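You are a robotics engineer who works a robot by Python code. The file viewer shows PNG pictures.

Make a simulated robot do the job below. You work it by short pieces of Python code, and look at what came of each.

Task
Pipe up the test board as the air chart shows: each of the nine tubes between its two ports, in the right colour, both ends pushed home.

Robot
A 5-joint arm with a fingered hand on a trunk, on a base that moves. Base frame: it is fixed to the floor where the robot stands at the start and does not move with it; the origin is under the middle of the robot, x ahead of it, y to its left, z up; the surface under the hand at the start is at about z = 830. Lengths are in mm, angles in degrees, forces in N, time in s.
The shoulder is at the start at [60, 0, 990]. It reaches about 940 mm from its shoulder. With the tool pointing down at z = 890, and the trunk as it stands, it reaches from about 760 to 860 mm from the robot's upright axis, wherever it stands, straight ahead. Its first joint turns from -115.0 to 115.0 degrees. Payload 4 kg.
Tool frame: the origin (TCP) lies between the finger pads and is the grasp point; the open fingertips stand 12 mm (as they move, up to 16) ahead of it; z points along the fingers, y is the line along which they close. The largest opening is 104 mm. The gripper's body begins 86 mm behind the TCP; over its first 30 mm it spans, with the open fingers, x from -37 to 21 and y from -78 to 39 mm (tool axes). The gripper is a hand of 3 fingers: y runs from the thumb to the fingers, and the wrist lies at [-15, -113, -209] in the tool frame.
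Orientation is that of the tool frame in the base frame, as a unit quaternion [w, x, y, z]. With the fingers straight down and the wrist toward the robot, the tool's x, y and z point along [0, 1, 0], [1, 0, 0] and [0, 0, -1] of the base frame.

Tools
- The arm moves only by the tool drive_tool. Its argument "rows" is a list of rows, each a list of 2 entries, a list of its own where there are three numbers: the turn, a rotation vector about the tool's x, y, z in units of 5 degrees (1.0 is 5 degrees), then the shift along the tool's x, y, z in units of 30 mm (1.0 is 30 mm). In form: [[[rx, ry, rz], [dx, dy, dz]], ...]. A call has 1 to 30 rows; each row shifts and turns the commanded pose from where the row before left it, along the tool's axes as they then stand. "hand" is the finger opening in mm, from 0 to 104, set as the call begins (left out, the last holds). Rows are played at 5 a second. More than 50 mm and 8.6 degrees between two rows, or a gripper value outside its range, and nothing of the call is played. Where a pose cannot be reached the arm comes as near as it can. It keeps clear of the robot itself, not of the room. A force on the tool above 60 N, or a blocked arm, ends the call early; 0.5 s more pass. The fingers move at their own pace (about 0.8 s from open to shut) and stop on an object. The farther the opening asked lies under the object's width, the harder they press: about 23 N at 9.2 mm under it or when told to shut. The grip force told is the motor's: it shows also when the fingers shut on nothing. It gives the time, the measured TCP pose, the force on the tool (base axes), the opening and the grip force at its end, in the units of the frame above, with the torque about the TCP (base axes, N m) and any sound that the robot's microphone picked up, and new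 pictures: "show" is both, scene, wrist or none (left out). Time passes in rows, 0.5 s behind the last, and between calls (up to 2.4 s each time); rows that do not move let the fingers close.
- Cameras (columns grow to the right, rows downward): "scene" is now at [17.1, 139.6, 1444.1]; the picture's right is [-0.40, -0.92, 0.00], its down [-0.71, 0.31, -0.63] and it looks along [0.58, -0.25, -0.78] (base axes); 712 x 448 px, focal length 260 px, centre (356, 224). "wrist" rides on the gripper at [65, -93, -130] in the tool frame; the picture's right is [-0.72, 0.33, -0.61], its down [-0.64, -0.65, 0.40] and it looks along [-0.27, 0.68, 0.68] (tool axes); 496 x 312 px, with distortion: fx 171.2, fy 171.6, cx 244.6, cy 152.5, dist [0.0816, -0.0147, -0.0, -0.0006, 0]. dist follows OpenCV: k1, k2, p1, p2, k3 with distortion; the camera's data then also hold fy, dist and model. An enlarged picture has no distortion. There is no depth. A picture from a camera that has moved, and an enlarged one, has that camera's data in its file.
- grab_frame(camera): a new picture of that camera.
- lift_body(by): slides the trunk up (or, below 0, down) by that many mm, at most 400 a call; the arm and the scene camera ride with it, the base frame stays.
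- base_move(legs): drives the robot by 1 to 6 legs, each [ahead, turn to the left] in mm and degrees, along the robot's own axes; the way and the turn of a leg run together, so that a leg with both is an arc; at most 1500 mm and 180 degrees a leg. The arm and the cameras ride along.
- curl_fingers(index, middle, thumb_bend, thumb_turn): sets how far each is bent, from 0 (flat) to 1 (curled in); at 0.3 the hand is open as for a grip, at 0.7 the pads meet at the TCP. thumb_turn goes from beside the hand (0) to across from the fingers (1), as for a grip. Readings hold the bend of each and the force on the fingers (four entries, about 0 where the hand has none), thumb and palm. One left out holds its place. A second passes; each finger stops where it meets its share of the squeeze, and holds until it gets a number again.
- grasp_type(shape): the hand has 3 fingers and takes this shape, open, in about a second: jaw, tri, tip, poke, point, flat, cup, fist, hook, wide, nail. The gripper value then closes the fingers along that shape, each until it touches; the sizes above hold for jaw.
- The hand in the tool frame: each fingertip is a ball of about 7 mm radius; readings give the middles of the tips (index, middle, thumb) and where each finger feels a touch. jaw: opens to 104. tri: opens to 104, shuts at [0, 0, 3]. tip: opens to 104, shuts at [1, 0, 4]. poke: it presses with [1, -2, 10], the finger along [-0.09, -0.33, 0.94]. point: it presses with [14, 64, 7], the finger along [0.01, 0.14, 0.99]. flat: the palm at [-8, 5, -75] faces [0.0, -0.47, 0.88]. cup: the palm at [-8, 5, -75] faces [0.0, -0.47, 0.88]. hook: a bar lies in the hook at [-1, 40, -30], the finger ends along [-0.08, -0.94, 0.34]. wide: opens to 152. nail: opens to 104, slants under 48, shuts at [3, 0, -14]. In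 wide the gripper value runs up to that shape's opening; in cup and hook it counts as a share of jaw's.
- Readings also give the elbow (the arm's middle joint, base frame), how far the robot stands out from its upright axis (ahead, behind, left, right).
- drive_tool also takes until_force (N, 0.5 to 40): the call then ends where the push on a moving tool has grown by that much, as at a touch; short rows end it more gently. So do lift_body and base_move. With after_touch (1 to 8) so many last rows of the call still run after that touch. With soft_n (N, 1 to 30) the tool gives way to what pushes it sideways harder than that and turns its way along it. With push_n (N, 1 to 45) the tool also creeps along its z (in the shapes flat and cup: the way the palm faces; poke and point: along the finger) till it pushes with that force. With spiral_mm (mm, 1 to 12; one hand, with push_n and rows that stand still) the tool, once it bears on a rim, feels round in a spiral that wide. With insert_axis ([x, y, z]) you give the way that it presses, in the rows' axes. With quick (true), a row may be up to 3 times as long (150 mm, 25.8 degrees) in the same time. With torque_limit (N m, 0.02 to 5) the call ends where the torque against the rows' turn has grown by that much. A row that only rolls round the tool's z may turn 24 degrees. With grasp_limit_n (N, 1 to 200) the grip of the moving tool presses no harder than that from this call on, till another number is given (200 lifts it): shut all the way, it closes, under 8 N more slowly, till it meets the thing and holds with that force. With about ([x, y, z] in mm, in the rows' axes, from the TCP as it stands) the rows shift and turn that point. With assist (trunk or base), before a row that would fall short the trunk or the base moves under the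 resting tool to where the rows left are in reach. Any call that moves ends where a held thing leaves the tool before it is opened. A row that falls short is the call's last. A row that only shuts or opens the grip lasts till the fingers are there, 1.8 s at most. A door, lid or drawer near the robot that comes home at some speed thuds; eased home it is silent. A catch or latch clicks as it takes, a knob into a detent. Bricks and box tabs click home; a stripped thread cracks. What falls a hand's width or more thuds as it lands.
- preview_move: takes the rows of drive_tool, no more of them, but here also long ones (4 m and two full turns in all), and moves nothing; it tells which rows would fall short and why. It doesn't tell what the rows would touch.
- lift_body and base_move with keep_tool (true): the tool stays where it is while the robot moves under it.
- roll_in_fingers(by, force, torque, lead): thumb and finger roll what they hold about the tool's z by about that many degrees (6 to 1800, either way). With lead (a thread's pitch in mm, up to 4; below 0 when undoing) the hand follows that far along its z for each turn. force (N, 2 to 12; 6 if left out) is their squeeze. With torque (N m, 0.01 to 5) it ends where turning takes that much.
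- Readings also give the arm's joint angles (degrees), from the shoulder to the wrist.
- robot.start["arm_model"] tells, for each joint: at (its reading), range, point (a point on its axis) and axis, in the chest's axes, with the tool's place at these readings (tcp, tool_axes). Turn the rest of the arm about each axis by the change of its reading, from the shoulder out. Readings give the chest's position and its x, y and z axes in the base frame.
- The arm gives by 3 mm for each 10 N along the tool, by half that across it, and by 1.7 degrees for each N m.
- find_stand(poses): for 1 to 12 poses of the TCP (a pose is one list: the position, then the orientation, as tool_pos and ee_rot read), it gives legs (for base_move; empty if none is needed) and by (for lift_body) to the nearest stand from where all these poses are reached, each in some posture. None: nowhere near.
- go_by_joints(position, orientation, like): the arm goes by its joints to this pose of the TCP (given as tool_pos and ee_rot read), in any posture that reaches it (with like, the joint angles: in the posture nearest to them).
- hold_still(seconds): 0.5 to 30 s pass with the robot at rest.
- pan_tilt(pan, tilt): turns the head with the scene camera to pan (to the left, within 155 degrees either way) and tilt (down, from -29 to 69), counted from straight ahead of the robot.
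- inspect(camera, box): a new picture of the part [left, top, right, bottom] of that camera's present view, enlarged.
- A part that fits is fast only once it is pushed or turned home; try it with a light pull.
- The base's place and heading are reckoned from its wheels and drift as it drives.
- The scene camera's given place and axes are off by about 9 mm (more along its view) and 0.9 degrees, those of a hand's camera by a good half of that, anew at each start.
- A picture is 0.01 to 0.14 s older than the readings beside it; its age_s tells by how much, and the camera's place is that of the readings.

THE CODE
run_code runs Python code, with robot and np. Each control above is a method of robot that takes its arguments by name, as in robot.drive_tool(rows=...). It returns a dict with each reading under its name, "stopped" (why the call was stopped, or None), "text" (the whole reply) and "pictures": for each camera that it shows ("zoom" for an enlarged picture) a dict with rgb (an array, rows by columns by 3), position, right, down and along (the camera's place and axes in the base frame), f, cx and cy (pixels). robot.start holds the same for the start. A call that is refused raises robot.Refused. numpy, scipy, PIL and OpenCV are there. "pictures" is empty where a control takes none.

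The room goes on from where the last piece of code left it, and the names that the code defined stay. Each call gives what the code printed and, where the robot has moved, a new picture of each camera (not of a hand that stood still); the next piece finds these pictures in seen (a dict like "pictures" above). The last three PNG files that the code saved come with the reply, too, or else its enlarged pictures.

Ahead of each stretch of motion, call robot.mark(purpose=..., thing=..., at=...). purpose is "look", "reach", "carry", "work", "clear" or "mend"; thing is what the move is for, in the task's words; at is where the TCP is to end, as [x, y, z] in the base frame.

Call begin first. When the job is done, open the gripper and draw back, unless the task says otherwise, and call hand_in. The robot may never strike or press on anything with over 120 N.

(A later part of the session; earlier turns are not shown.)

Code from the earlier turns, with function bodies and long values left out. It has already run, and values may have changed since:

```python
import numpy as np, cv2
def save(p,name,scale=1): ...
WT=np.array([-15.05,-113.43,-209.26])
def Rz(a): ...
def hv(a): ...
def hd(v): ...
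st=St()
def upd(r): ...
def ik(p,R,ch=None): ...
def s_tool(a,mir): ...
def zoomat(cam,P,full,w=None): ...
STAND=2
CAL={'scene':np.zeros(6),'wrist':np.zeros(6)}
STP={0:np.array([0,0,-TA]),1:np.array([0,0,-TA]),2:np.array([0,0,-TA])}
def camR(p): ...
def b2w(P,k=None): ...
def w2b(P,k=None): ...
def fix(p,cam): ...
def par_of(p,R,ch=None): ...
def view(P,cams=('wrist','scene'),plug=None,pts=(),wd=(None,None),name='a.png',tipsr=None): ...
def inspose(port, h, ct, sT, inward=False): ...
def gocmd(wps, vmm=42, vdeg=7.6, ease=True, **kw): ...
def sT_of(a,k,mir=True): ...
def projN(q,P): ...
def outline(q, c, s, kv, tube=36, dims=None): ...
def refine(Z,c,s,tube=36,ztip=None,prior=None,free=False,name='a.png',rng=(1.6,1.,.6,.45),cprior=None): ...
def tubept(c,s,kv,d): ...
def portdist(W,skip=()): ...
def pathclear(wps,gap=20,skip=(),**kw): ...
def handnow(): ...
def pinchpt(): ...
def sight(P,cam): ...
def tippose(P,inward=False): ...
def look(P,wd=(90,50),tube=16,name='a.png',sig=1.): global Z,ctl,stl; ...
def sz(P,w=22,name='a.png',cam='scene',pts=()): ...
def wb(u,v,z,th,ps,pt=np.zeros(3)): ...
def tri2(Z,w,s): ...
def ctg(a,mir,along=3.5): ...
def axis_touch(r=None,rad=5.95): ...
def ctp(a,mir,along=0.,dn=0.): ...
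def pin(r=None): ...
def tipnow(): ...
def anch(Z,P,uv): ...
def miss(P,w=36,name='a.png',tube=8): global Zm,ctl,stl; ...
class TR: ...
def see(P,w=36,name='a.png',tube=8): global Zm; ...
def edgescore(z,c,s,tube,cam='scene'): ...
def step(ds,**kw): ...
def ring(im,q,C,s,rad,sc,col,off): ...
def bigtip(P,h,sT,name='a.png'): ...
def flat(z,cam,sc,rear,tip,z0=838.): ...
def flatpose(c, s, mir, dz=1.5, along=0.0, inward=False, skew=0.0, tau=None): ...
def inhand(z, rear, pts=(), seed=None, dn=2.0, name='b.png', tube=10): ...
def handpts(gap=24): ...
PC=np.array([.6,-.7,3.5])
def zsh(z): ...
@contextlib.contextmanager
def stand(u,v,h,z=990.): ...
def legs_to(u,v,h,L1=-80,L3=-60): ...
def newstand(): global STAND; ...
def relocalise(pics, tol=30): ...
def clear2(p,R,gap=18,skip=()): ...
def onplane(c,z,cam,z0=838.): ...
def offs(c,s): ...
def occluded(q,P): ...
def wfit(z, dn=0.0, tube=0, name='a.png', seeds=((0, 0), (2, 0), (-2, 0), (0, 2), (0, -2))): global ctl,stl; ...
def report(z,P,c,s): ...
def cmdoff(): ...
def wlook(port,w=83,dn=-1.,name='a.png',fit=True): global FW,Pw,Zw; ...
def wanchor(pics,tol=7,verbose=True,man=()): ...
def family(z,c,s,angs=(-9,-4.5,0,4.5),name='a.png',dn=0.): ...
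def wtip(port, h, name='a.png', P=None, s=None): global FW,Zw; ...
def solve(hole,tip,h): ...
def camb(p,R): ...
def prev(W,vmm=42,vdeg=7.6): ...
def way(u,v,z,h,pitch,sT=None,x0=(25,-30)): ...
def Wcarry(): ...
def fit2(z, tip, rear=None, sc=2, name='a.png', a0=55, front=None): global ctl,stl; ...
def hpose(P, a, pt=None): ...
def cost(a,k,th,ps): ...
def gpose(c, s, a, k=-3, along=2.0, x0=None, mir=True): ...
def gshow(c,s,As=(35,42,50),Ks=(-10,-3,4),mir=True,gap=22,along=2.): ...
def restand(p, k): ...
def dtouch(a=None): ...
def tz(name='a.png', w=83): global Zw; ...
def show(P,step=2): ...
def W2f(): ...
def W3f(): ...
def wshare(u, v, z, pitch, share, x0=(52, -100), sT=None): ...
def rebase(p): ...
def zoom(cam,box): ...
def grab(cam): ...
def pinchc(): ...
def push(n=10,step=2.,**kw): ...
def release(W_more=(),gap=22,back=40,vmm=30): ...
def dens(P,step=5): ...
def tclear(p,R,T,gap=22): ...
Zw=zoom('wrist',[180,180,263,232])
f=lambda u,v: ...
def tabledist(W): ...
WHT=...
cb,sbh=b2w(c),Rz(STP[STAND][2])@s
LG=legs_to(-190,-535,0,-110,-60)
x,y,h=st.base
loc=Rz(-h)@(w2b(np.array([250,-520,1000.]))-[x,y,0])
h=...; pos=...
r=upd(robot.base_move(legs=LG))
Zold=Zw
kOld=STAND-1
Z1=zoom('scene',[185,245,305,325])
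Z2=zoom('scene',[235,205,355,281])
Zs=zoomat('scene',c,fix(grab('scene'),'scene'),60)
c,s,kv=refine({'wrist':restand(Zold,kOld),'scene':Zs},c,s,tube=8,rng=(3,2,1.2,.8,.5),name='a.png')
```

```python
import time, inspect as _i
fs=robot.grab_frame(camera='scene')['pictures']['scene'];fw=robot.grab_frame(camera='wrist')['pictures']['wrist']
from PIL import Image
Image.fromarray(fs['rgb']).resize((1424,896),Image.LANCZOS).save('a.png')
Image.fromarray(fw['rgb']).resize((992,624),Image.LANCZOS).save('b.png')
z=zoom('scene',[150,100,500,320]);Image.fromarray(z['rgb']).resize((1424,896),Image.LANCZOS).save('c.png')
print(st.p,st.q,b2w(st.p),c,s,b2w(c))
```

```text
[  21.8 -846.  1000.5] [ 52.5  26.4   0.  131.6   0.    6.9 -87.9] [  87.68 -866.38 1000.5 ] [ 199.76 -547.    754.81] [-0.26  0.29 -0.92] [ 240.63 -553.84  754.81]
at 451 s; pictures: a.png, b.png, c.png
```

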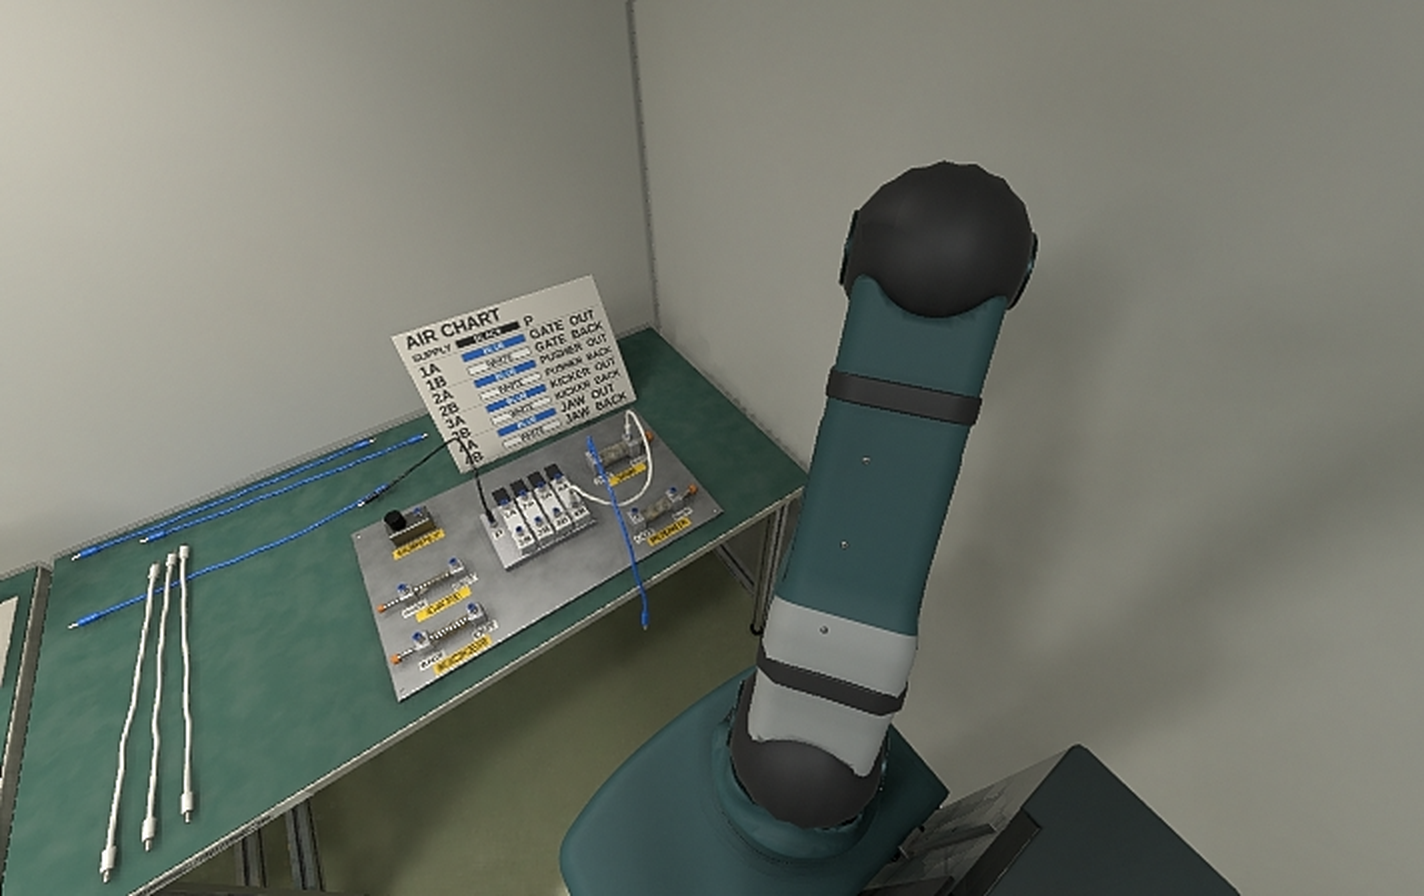

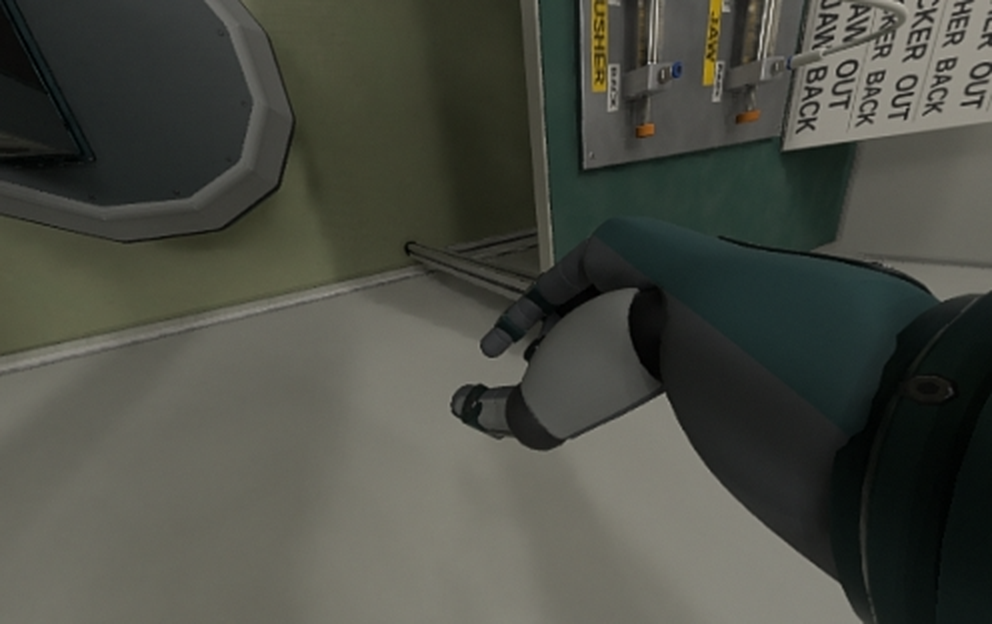

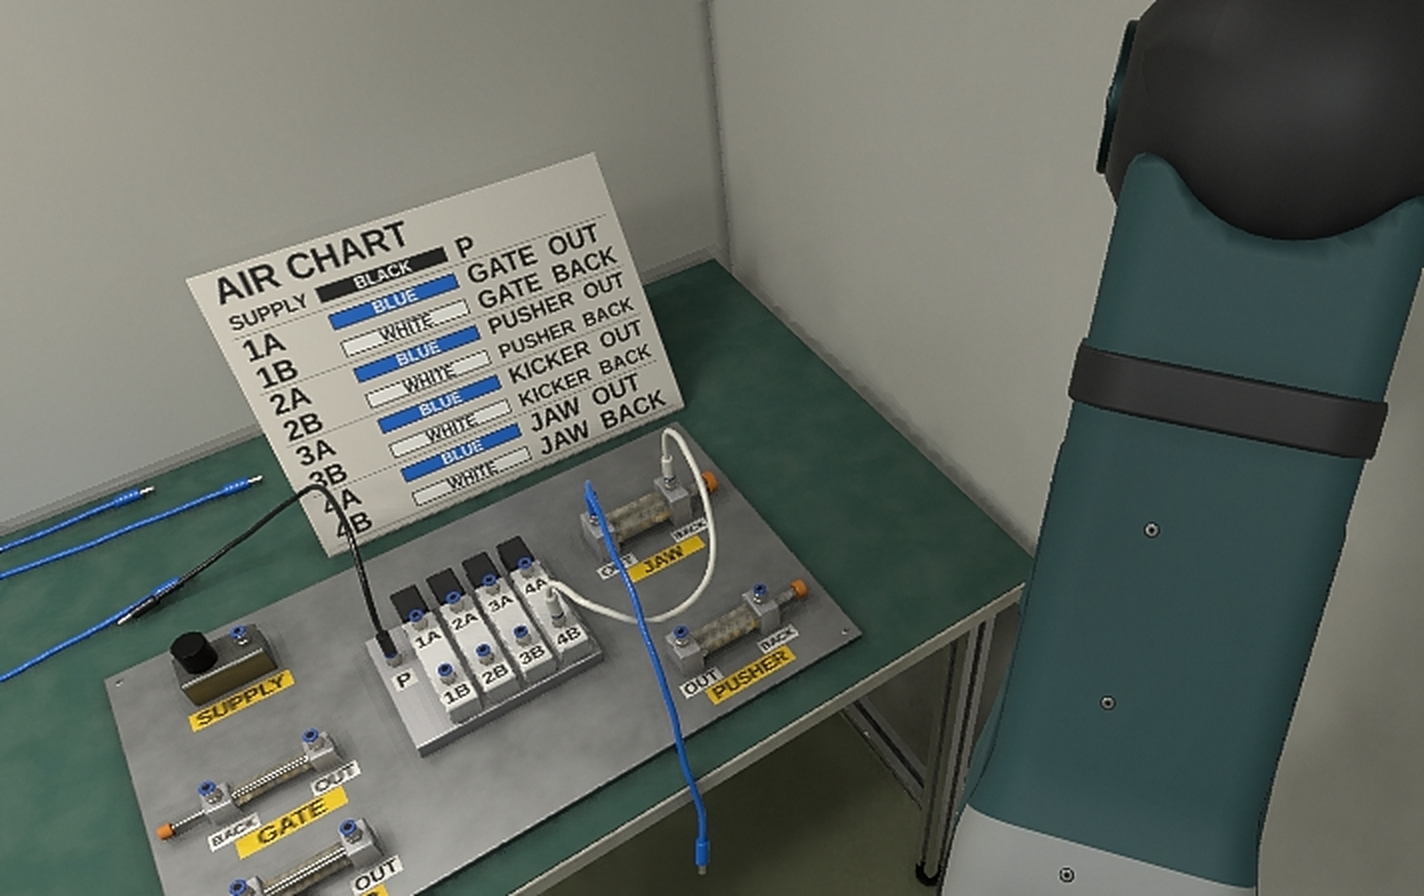

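```python
c=c+np.array([0,0,3.])
for a in (52,56,60,64):
    for k in (-8,-3):
        for p,R,x in gpose(c,s,a,k,1.,x0=(40,-50)):
            q,_,ok=ik(p,R);print(a,k,x.round(1),ok,q[[0,1,3,5,6]].round(),clear2(p,R,20),'z',R[:,2].round(2),'y',R[:,1].round(2))
p,R,x=gpose(c,s,60,-4,1.,x0=(40,-50))[0]
W=[wb(110,-720,900,55,-70),np.r_[p-R[:,2]*75+[0,0,10],x],np.r_[p-R[:,2]*40,x]]
P=pathclear(W,22)
print(len(P),[b2w(a).round().tolist() for a,_ in P])
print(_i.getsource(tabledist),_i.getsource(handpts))
```

```text
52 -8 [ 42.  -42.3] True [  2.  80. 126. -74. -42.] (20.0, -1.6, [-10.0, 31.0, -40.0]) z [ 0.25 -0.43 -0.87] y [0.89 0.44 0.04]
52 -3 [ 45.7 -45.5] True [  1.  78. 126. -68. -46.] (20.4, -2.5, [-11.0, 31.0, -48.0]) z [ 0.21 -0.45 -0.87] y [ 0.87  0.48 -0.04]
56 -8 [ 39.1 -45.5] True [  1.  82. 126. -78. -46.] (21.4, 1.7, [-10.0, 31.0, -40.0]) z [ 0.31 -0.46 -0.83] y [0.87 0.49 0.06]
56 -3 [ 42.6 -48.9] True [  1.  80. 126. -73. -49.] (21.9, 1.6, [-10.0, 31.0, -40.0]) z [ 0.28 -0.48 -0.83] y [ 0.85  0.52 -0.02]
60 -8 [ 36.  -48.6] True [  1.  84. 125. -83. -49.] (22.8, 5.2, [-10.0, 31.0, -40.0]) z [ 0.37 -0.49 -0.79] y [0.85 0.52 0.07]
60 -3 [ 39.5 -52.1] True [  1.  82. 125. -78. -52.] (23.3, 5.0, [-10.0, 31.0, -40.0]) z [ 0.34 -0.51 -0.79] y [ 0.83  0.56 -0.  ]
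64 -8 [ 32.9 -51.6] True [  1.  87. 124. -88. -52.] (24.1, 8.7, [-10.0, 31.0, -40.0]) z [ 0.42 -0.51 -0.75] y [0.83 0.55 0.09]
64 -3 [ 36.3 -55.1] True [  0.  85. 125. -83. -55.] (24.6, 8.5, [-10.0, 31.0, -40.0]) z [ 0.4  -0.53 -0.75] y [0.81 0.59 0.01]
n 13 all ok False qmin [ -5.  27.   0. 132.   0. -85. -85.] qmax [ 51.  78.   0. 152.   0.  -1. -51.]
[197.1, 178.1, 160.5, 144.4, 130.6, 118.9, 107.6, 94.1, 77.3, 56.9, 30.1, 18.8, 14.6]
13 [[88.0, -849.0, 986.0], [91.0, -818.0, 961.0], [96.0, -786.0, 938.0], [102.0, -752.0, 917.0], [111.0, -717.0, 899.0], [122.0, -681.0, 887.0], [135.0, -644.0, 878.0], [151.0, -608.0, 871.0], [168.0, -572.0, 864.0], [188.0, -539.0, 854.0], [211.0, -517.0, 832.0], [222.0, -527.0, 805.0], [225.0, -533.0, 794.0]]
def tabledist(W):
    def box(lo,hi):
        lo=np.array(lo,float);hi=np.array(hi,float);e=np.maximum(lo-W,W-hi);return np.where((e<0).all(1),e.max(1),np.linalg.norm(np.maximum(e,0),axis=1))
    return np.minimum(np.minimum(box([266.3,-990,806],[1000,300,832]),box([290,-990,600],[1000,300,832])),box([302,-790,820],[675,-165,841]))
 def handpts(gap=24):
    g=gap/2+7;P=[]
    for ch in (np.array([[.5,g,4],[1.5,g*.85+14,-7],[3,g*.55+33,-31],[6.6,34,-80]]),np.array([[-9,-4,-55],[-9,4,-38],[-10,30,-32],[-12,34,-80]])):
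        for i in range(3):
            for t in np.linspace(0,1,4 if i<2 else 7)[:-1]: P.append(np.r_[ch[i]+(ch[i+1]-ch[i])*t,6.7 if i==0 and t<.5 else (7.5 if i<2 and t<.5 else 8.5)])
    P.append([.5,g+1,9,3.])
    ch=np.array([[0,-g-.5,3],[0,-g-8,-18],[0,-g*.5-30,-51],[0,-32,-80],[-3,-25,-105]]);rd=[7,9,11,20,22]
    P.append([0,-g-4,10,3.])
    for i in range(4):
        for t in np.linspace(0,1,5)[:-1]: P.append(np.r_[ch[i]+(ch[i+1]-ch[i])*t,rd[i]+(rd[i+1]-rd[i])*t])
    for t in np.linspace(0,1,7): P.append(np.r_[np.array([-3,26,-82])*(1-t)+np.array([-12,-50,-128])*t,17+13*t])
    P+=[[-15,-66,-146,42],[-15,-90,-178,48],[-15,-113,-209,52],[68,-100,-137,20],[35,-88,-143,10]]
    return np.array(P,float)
at 451 s; pictures: none, as the robot has not moved
```

```python
for a in (40,50,56,60,64):
    sT=sT_of(a,-4);ct=PC+1*sT
    for h in (25,0,-14):
        p_,R_=inspose('4A',h,ct,sT);q,_,ok=ik(p_,R_);print(a,h,np.round(par_of(p_,R_)),ok,q[[0,1,3,5,6]].round(),clear2(p_,R_,12,('4A',)),tclear(p_,R_,WHT,12),b2w(p_+R_@WT).round())
W=[wb(170,-740,925,66,-72),wb(200,-590,900,50,-58),np.r_[p-R[:,2]*75+[0,0,6],x],np.r_[p-R[:,2]*40,x]]
P=pathclear(W,22)
print(len(P),[b2w(a).round().tolist() for a,_ in P])
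print([ik(*a)[0][3].round() for a in P])
```

```text
40 25 [ 35. -51.] True [ -1.  55. 100. -31. -51.] (50.5, 48.3, [0.0, -25.0, -26.0]) (31, [0.0, -36.0, -51.0]) [ 352. -522. 1118.]
40 0 [ 35. -51.] True [ -1.  59.  99. -32. -51.] (29.2, 28.8, [0.0, -29.0, -34.0]) (16, [0.0, -36.0, -51.0]) [ 352. -522. 1093.]
40 -14 [ 35. -51.] True [ -1.  61.  97. -33. -51.] (17.2, 18.0, [0.0, -33.0, -43.0]) (10, [0.0, -35.0, -58.0]) [ 352. -522. 1079.]
50 25 [ 28. -60.] True [ -1.  57. 103. -42. -60.] (49.6, 44.1, [0.0, -29.0, -34.0]) (24, [0.0, -36.0, -51.0]) [ 332. -519. 1094.]
50 0 [ 28. -60.] True [ -1.  61. 101. -43. -60.] (27.2, 22.5, [0.0, -33.0, -43.0]) (9, [0.0, -35.0, -58.0]) [ 332. -519. 1069.]
50 -14 [ 28. -60.] True [ -1.  63. 100. -44. -60.] (14.8, 10.6, [0.0, -36.0, -51.0]) (4, [0.0, -35.0, -58.0]) [ 332. -519. 1055.]
56 25 [ 24. -65.] True [ -2.  59. 104. -49. -65.] (49.0, 40.6, [0.0, -29.0, -34.0]) (20, [0.0, -36.0, -51.0]) [ 321. -517. 1077.]
56 0 [ 24. -65.] True [ -2.  63. 102. -50. -65.] (26.2, 18.1, [0.0, -33.0, -43.0]) (5, [0.0, -35.0, -58.0]) [ 321. -517. 1052.]
56 -14 [ 24. -65.] True [ -2.  65. 100. -51. -65.] (13.6, 5.5, [0.0, -36.0, -51.0]) (0, [0.0, -35.0, -58.0]) [ 321. -517. 1038.]
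60 25 [ 21. -68.] True [ -2.  60. 104. -53. -68.] (48.6, 38.2, [0.0, -29.0, -34.0]) (17, [0.0, -36.0, -51.0]) [ 314. -516. 1065.]
60 0 [ 21. -68.] True [ -2.  64. 102. -55. -68.] (25.5, 15.2, [0.0, -33.0, -43.0]) (2, [0.0, -35.0, -58.0]) [ 314. -516. 1040.]
60 -14 [ 21. -68.] True [ -2.  66. 100. -56. -68.] (12.8, 2.0, [0.0, -36.0, -51.0]) (-2, [0.0, -35.0, -58.0]) [ 314. -516. 1026.]
64 25 [ 18. -70.] True [ -2.  62. 104. -58. -70.] (48.1, 35.4, [0.0, -33.0, -43.0]) (14, [0.0, -36.0, -51.0]) [ 308. -516. 1052.]
64 0 [ 18. -70.] True [ -2.  66. 102. -59. -70.] (24.9, 11.9, [0.0, -36.0, -51.0]) (0, [0.0, -35.0, -58.0]) [ 308. -516. 1027.]
64 -14 [ 18. -70.] True [ -2.  68. 100. -60. -70.] (12.1, -1.6, [0.0, -36.0, -51.0]) (-4, [0.0, -35.0, -58.0]) [ 308. -516. 1013.]
n 13 all ok False qmin [ -5.  28.   0. 132.   0. -83. -86.] qmax [ 50.  78.   0. 148.   0.   4. -51.]
[190.8, 161.9, 136.3, 114.9, 99.5, 90.3, 83.9, 76.9, 64.3, 47.1, 31.0, 20.2, 14.6]
13 [[101.0, -853.0, 988.0], [123.0, -826.0, 967.0], [143.0, -796.0, 948.0], [161.0, -763.0, 933.0], [174.0, -726.0, 922.0], [184.0, -687.0, 916.0], [191.0, -647.0, 911.0], [197.0, -607.0, 905.0], [202.0, -570.0, 890.0], [205.0, -538.0, 865.0], [211.0, -517.0, 831.0], [220.0, -525.0, 804.0], [225.0, -533.0, 794.0]]
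[np.float64(132.0), np.float64(134.0), np.float64(136.0), np.float64(138.0), np.float64(140.0), np.float64(144.0), np.float64(147.0), np.float64(148.0), np.float64(148.0), np.float64(145.0), np.float64(140.0), np.float64(134.0), np.float64(132.0)]
at 451 s; pictures: none, as the robot has not moved
```

```python
for a in (52,56):
    for k in (-15,-11):
        for p,R,x in gpose(c,s,a,k,1.,x0=(40,-50)):
            q,_,ok=ik(p,R);print(a,k,x.round(1),ok,q[[0,1,3,5,6]].round(),clear2(p,R,20))
p,R,x=gpose(c,s,56,-10,1.,x0=(40,-50))[0]
W=[wb(165,-740,900,64,-70),wb(200,-585,855,47,-52),np.r_[p-R[:,2]*62+[-6,0,0],x],np.r_[p-R[:,2]*38+[-3,0,0],x]]
P=pathclear(W,22)
print(len(P),[b2w(a).round().tolist() for a,_ in P])
print([ik(*a)[0][3].round() for a in P])
TL=np.array([b2w(c)-t*(Rz(STP[STAND][2])@s) for t in np.linspace(-27,90,20)])
print([tclear(a,b,TL,22)[0] for a,b in P])
```

```text
52 -15 [ 36.7 -37.9] True [  2.  83. 125. -82. -38.] (20.0, -0.8, [4.0, 41.0, -39.0])
52 -11 [ 39.8 -40.4] True [  2.  81. 126. -77. -40.] (20.0, -0.9, [-10.0, 31.0, -40.0])
56 -15 [ 34. -41.] True [  2.  85. 125. -86. -41.] (21.3, 2.1, [4.0, 41.0, -39.0])
56 -11 [ 36.9 -43.6] True [  2.  83. 125. -82. -44.] (21.3, 2.4, [-10.0, 31.0, -40.0])
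n 13 all ok True qmin [ -2.  28.   0. 132.   0. -84. -86.] qmax [ 50.  79.   0. 144.   0.   3. -44.]
[190.9, 161.7, 134.9, 111.1, 91.3, 76.6, 66.9, 58.0, 48.3, 38.2, 31.3, 19.2, 12.2]
13 [[98.0, -854.0, 987.0], [117.0, -831.0, 963.0], [134.0, -805.0, 940.0], [149.0, -776.0, 920.0], [163.0, -745.0, 902.0], [174.0, -711.0, 889.0], [183.0, -675.0, 880.0], [190.0, -638.0, 872.0], [197.0, -602.0, 862.0], [203.0, -567.0, 847.0], [207.0, -534.0, 827.0], [218.0, -530.0, 803.0], [224.0, -537.0, 794.0]]
[np.float64(132.0), np.float64(134.0), np.float64(136.0), np.float64(137.0), np.float64(139.0), np.float64(141.0), np.float64(143.0), np.float64(144.0), np.float64(144.0), np.float64(143.0), np.float64(139.0), np.float64(134.0), np.float64(132.0)]
[298, 261, 224, 186, 149, 113, 80, 55, 41, 38, 46, 37, 26]
at 451 s; pictures: none, as the robot has not moved
```

```python
robot.mark(purpose='reach',thing='free end of the blue tube from JAW OUT',at=p.tolist())
r=gocmd(W,hand=20)
Z=view(c,plug=(c,s),wd=(110,60))
```

```text
t 454 stop None pos [ 184.  -528.   793.7] err [-0.37  0.52  0.17] rot err 0.2 F [0.1, -0.1, -1.1] gap 19.5 grip 0.1
at 454 s; pictures: scene, wrist, a.png
```

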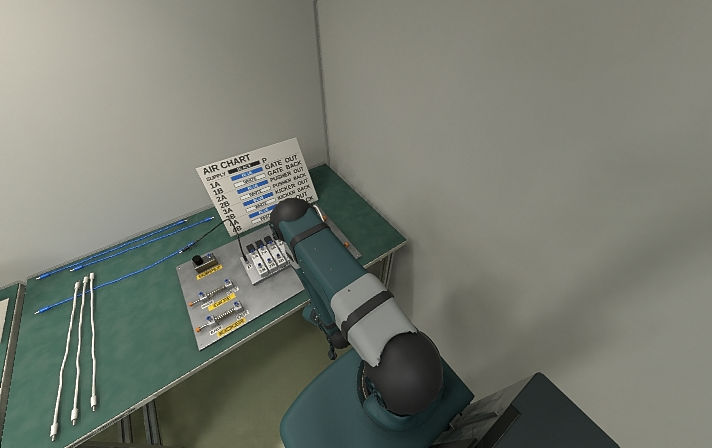

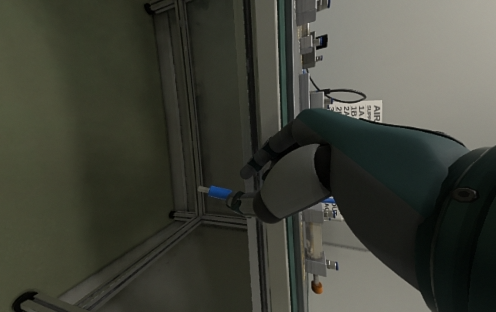

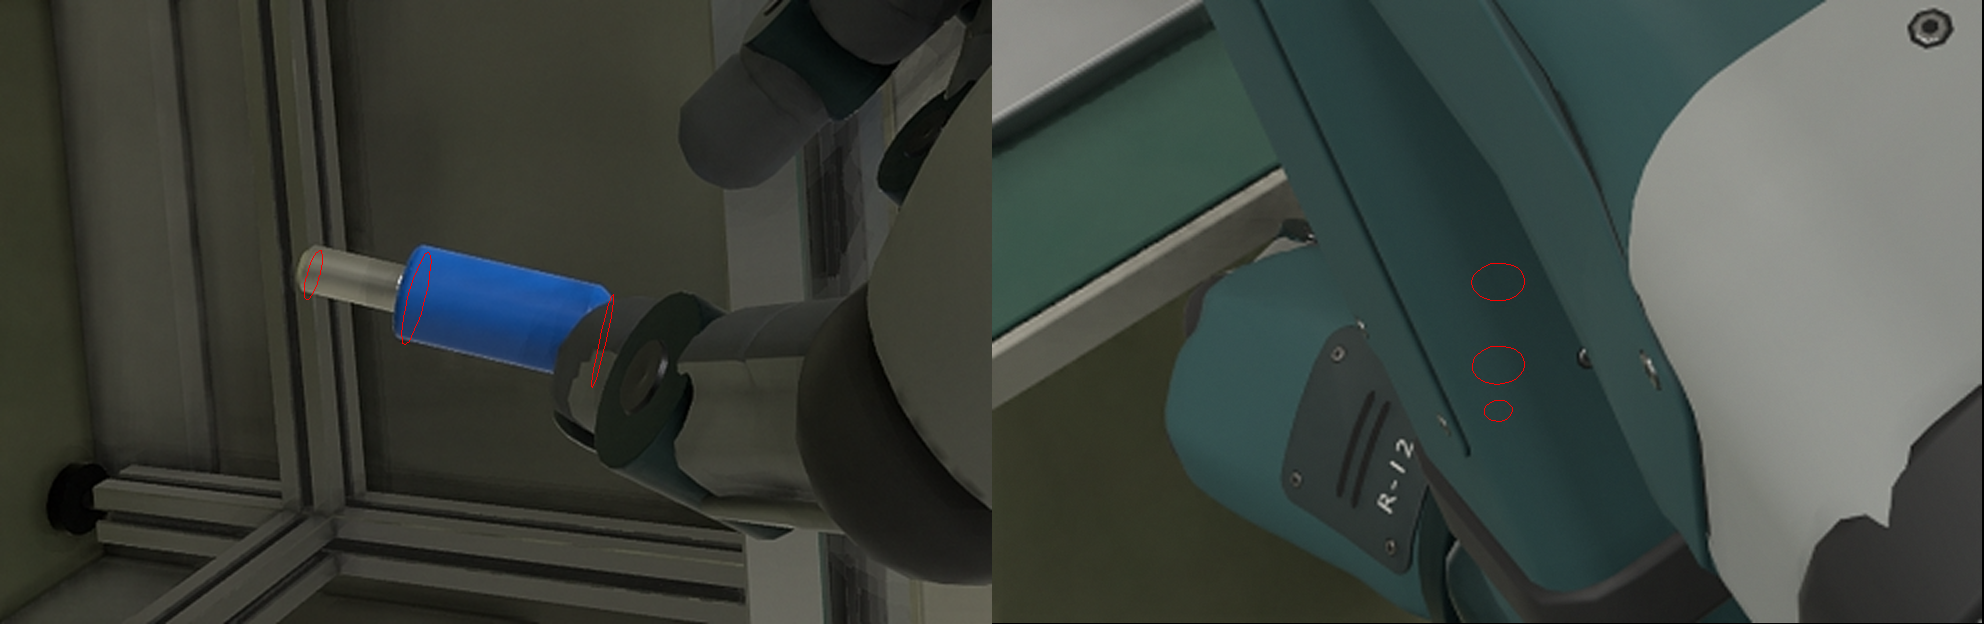

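```python
c1,s1,kv=refine({'wrist':Z['wrist'],'scene':z},c+1.2*s,s,tube=0,name='a.png')
c2,s2,kv=refine({'wrist':Z['wrist']},c1,s1,tube=0,name=None)
print(b2w(c1),b2w(c2))
```

```text
cost 5 n [42, 9] c [ 194.84 -543.94  760.22] hd 131 pitch -68 sd [0.63 0.28 0.44] [1.2 1.2] 
cost 3 n [42] c [ 194.63 -543.85  760.35] hd 131 pitch -68 sd [0.69 0.3  0.46] [1.2 1.2] 
[ 235.47 -551.2   760.22] [ 235.26 -551.12  760.35]
at 454 s; pictures: a.png
```

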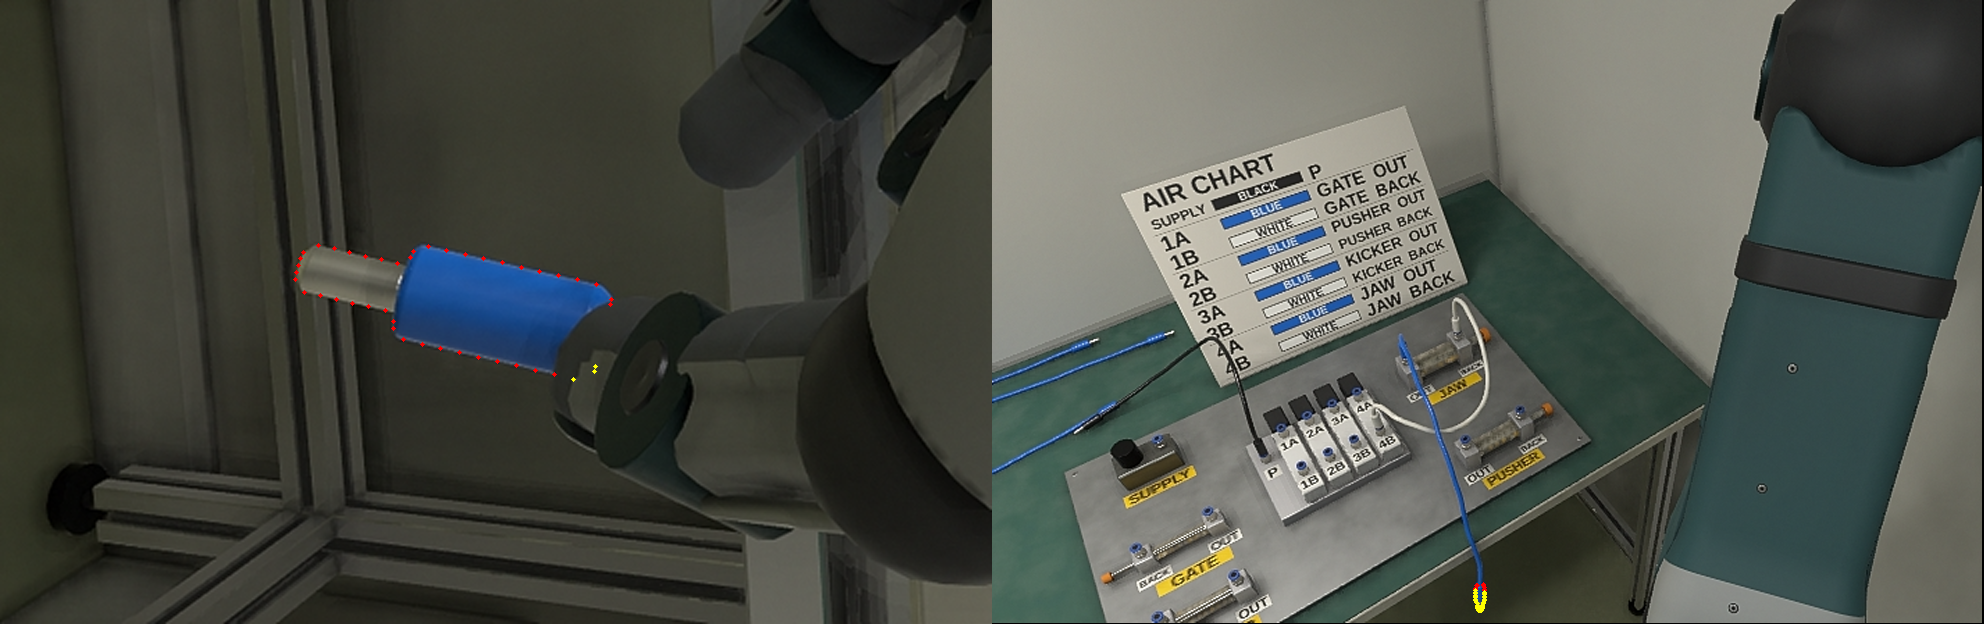

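```python
c,s=c1,s1
for a in (46,50,54):
    for k in (-10,-5):
        for p,R,x in gpose(c,s,a,k,1.,x0=(40,-50)):
            q,_,ok=ik(p,R);print(a,k,x.round(1),ok,q[[0,1,3,5,6]].round(),clear2(p,R,18))
p,R,x=gpose(c,s,51,-7,1.,x0=(40,-50))[0]
n_=np.cross(R[:,1],s);n_*=np.sign(n_@R[:,2])
W=[np.r_[p-R[:,2]*16,x],np.r_[p,x]]
P=pathclear(W,18,vmm=18)
```

```text
46 -10 [ 44.1 -35.6] True [  2.  78. 127. -71. -36.] (24.1, -1.6, [4.0, 40.0, -39.0])
46 -5 [ 48.  -38.6] True [  2.  76. 127. -65. -39.] (24.2, -2.4, [-10.0, 31.0, -40.0])
50 -10 [ 41.3 -39.1] True [  1.  80. 127. -76. -39.] (25.4, 1.5, [4.0, 40.0, -39.0])
50 -5 [ 45.1 -42.3] True [  1.  78. 127. -70. -42.] (25.6, 1.0, [-10.0, 31.0, -40.0])
54 -10 [ 38.4 -42.5] True [  1.  82. 127. -80. -42.] (26.8, 5.0, [4.0, 40.0, -39.0])
54 -5 [ 42.1 -45.7] True [  1.  80. 127. -75. -46.] (27.0, 4.5, [-10.0, 31.0, -40.0])
n 4 all ok True qmin [ -1.  77.   0. 127.   0. -79. -43.] qmax [  1.  79.   0. 132.   0. -73. -42.]
[8.5, 1.5, 2.0, 2.4]
at 454 s; pictures: none, as the robot has not moved
```

```python
p,R,x=gpose(c,s,52,-7,1.,x0=(40,-50))[0]
W=[np.r_[p-R[:,2]*16+[-2,0,0],x],np.r_[p,x]]
robot.mark(purpose='reach',thing='free end of the blue tube from JAW OUT',at=p.tolist())
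r=gocmd(W,vmm=18,hand=17)
print(r['fingertips'],r['touch'],r['finger forces'])
u=tz('b.png');print(u)
c2,s2,kv=refine({'wrist':Zw},c,s,tube=0,name='a.png');offs(c2,s2);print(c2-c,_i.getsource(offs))
```

```text
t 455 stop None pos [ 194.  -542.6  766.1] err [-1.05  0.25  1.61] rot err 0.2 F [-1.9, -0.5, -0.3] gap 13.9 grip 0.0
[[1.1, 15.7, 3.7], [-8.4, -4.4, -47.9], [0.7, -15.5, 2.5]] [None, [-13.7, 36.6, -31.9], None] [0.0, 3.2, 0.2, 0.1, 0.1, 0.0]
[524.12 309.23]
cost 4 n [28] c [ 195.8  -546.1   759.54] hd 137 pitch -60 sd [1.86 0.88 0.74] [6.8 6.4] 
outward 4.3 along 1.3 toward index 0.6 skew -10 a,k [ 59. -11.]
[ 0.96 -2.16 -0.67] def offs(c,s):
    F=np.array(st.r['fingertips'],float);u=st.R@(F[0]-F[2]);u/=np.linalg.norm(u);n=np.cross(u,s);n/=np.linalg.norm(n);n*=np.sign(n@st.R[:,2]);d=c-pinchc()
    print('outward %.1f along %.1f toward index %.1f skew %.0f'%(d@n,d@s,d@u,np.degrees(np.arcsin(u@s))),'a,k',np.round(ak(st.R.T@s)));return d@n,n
at 455 s; pictures: scene, wrist, b.png, a.png
```

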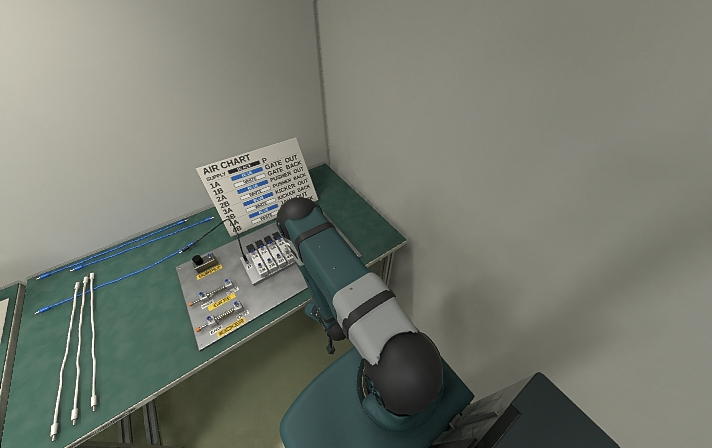

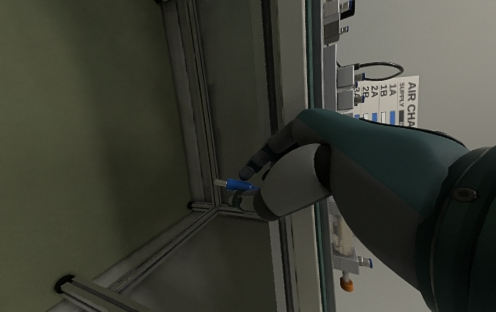

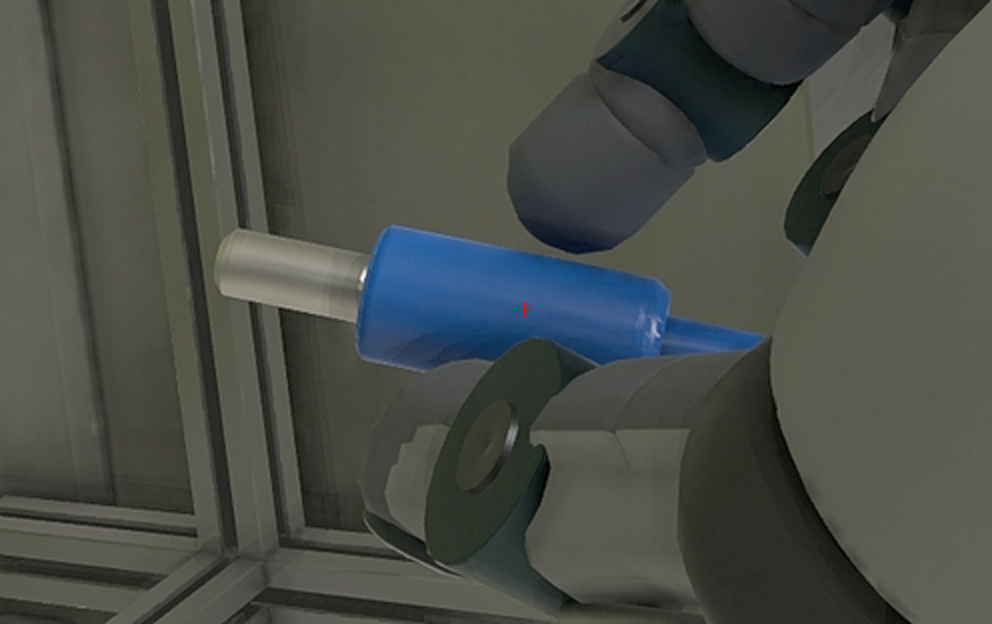

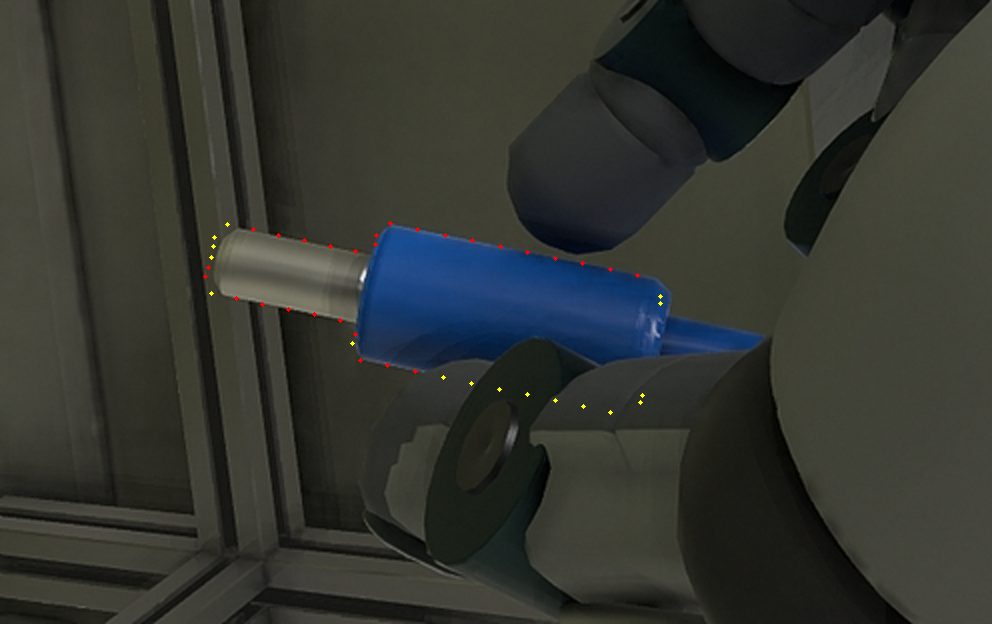

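```python
best=[]
for d in (-1,-.5,0):
    c2,s2,kv=refine({'wrist':Zw},c+d*s,s,tube=0,name=None);offs(c2,s2);print(c2-c,edgescore(Zw,c2,s2,0,'wrist'))
c2,s2,kv=refine({'wrist':Zw},c-.7*s,s,tube=0,name='a.png');offs(c2,s2)
print(b2w(st.p+st.R@np.array([-13.7,36.6,-31.9])))
```

```text
cost 11 n [30] c [ 196.62 -546.4   759.58] hd 140 pitch -56 sd [1.81 0.8  0.88] [5.2 4.9] 
outward 4.9 along 0.5 toward index 1.2 skew -13 a,k [ 63. -14.]
[ 1.79 -2.46 -0.63] 57.67240632468049
cost 4 n [30] c [ 196.81 -546.6   759.53] hd 140 pitch -55 sd [1.76 0.78 0.85] [5.1 4.8] 
outward 5.2 along 0.3 toward index 1.3 skew -13 a,k [ 63. -14.]
[ 1.97 -2.66 -0.69] 61.826779662075595
cost 4 n [28] c [ 195.8  -546.1   759.54] hd 137 pitch -60 sd [1.86 0.88 0.74] [6.8 6.4] 
outward 4.3 along 1.3 toward index 0.6 skew -10 a,k [ 59. -11.]
[ 0.96 -2.16 -0.67] 57.392880074259786
cost 4 n [33] c [ 198.22 -547.24  758.89] hd 142 pitch -51 sd [0.97 0.42 0.55] [4.8 4.6] 
outward 6.6 along -0.4 toward index 2.3 skew -15 a,k [ 67. -16.]
[ 262.34 -527.38  801.64]
at 455 s; pictures: a.png
```

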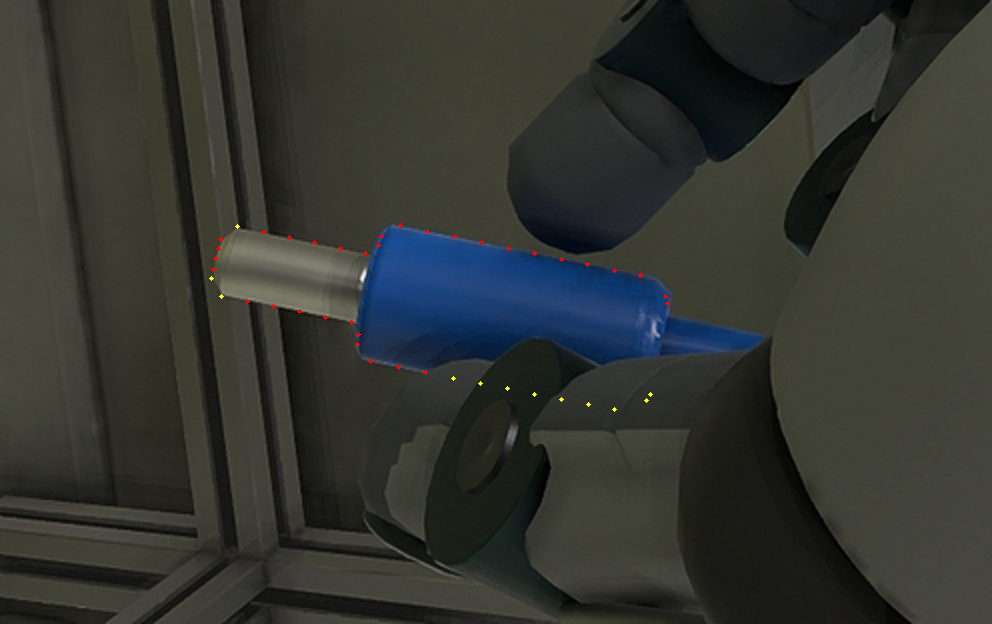

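```python
CAL['wrist2']=CAL['wrist3']=CAL['wrist'];CAL['scene2']=CAL['scene']
def handnow():
    F=np.array(st.r['fingertips'],float);H=handpts(max(F[0,1]-F[2,1]-14,0)).copy();H[:,1]+=np.where(H[:,2]>-40,(F[0,1]+F[2,1])/2,0)
    return np.c_[st.p+H[:,:3]@st.R.T,H[:,3]]
def occluded(q,P):
    H=q['H'] if 'H' in q else handnow();o=np.array(q['position'])
    if np.linalg.norm(o-H[0,:3])<270: H=H[:-2]
    C=H[:,:3];keep=np.linalg.norm(C-o,axis=1)>H[:,3]+25;C=C[keep];rad=H[keep,3]+.6
    D=P-o;L=np.linalg.norm(D,axis=1);D=D/L[:,None];t=D@(C-o).T;d2=((C-o)**2).sum(1)[None]-t*t
    return ((d2<rad**2)&(t-np.sqrt(np.maximum(rad**2-d2,0))<L[:,None]-1)&(t>0)).any(1)
def zoom(cam,box):
    p=robot.inspect(camera=cam,box=[int(b) for b in box])['pictures']['zoom'];p=dict(rebase(p) if cam=='wrist' else p);p['H']=handnow();return p
Z0=dict(Z['wrist']);H=handnow();Ra,Rb=camR(Zw),camR(Z0)
H[:,:3]=(H[:,:3]-Zw['position'])@Ra@Rb.T+Z0['position'];Z0['H']=H
for d in (-.7,0):
    c2,s2,kv=refine({'wrist':Zw,'wrist2':Z0},c+d*s,s,tube=0,name='a.png');offs(c2,s2);print(c2-c)
```

```text
cost 9 n [16, 39] c [ 194.48 -543.72  760.14] hd 137 pitch -60 sd [0.87 0.4  0.5 ] [2.1 2. ] 
outward 1.6 along 2.1 toward index 0.5 skew -10 a,k [ 59. -11.]
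[-0.36  0.22 -0.07]
cost 9 n [17, 39] c [ 193.73 -543.45  760.98] hd 131 pitch -68 sd [0.72 0.31 0.5 ] [1.2 1.1] 
outward 0.5 along 1.8 toward index -0.1 skew -5 a,k [52. -7.]
[-1.11  0.49  0.76]
at 455 s; pictures: a.png
```

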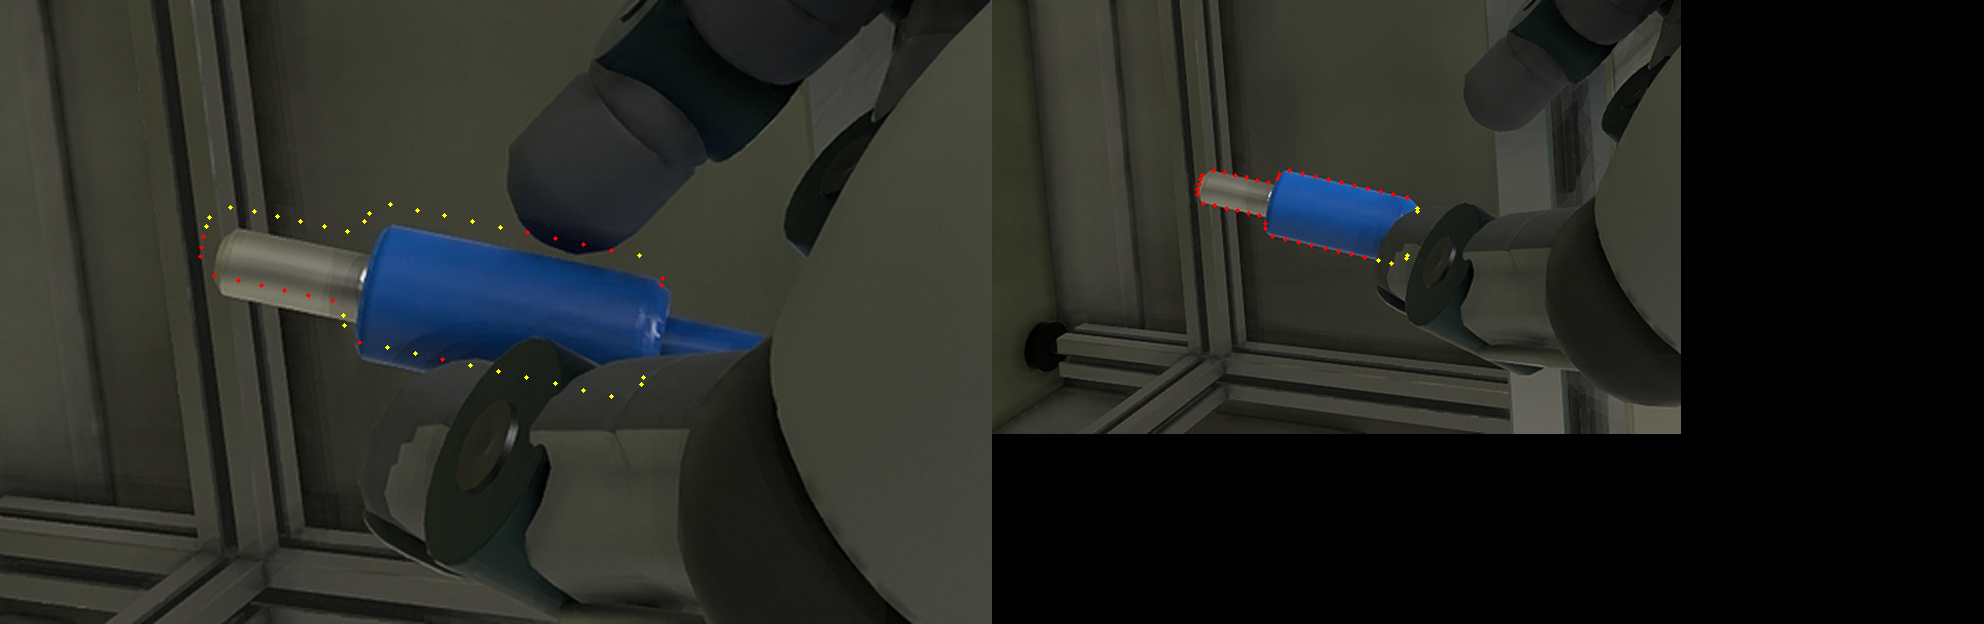

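```python
import linecache
def redef(src,name):
    fn='<redef %s %d>'%(name,len(linecache.cache));linecache.cache[fn]=(len(src),None,src.splitlines(True),fn);exec(compile(src,fn,'exec'),globals())
src=_i.getsource(refine).replace('cprior=None):','cprior=None,ssd=.4):').replace('x[3:5]/.4','x[3:5]/ssd').replace("m=2 if k=='wrist' else 1.39","m=2 if k[:5]=='wrist' else 1.39")
redef(src,'refine')
q=fix(Zw,'wrist')
for d in (-2,0,3):
    c2,s2,kv=refine({'wrist':Zw},c+1.8*np.array(q['down'])+.6*np.array(q['right'])+d*np.array(q['along']),s,tube=0,name='a.png',ssd=.03);offs(c2,s2);print(c2-c)
```

```text
cost 3 n [36] c [ 195.89 -546.29  760.41] hd 132 pitch -67 sd [0.64 0.27 0.41] [0.9 0.9] 
outward 4.0 along 1.0 toward index 0.6 skew -5 a,k [52. -7.]
[ 1.05 -2.35  0.2 ]
cost 3 n [36] c [ 195.93 -546.31  760.38] hd 132 pitch -67 sd [0.64 0.27 0.41] [0.9 0.9] 
outward 4.0 along 1.0 toward index 0.6 skew -5 a,k [52. -7.]
[ 1.1  -2.36  0.17]
cost 3 n [36] c [ 196.01 -546.34  760.33] hd 132 pitch -67 sd [0.64 0.27 0.42] [0.9 0.9] 
outward 4.1 along 1.0 toward index 0.7 skew -5 a,k [52. -7.]
[ 1.17 -2.39  0.12]
at 455 s; pictures: a.png
```

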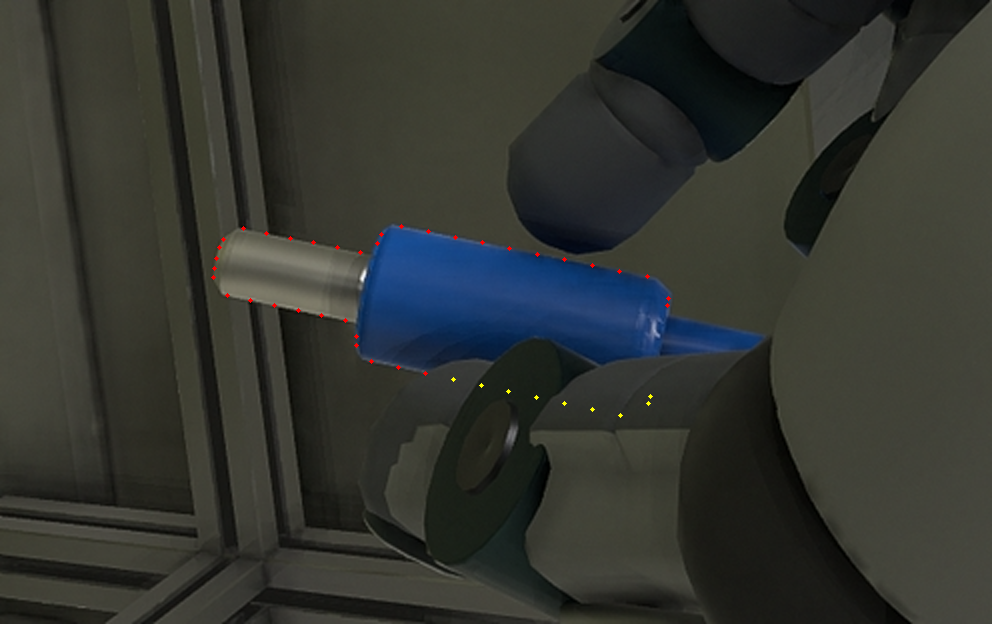

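```python
c,s=c2,s2
p,R,x=gpose(c,s,57,-8,1.,x0=(40,-50))[0]
print(x,clear2(p,R,16),b2w(p+R@np.array([-13.7,36.6,-31.9])))
r=gocmd([np.r_[p,x]],vmm=10,vdeg=4)
print(r['fingertips'],r['touch'],r['finger forces'])
u=tz('b.png')
c2,s2,kv=refine({'wrist':Zw},c,s,tube=0,name='a.png',ssd=.03);offs(c2,s2);print(c2-c)
```

```text
[ 38.08 -46.27] (27.0, 6.0, [-10.0, 30.0, -32.0]) [ 261.07 -527.06  800.79]
t 456 stop None pos [ 195.6 -544.8  763.9] err [-0.34  0.27 -0.61] rot err 0.1 F [0.1, -0.9, 0.0] gap 15.6 grip 0.1
Traceback (most recent call last):
  File "code304", line 5, in <module>
    print(r['fingertips'],r['touch'],r['finger forces'])
                          ~^^^^^^^^^
KeyError: 'touch'
at 456 s; pictures: scene, wrist
```

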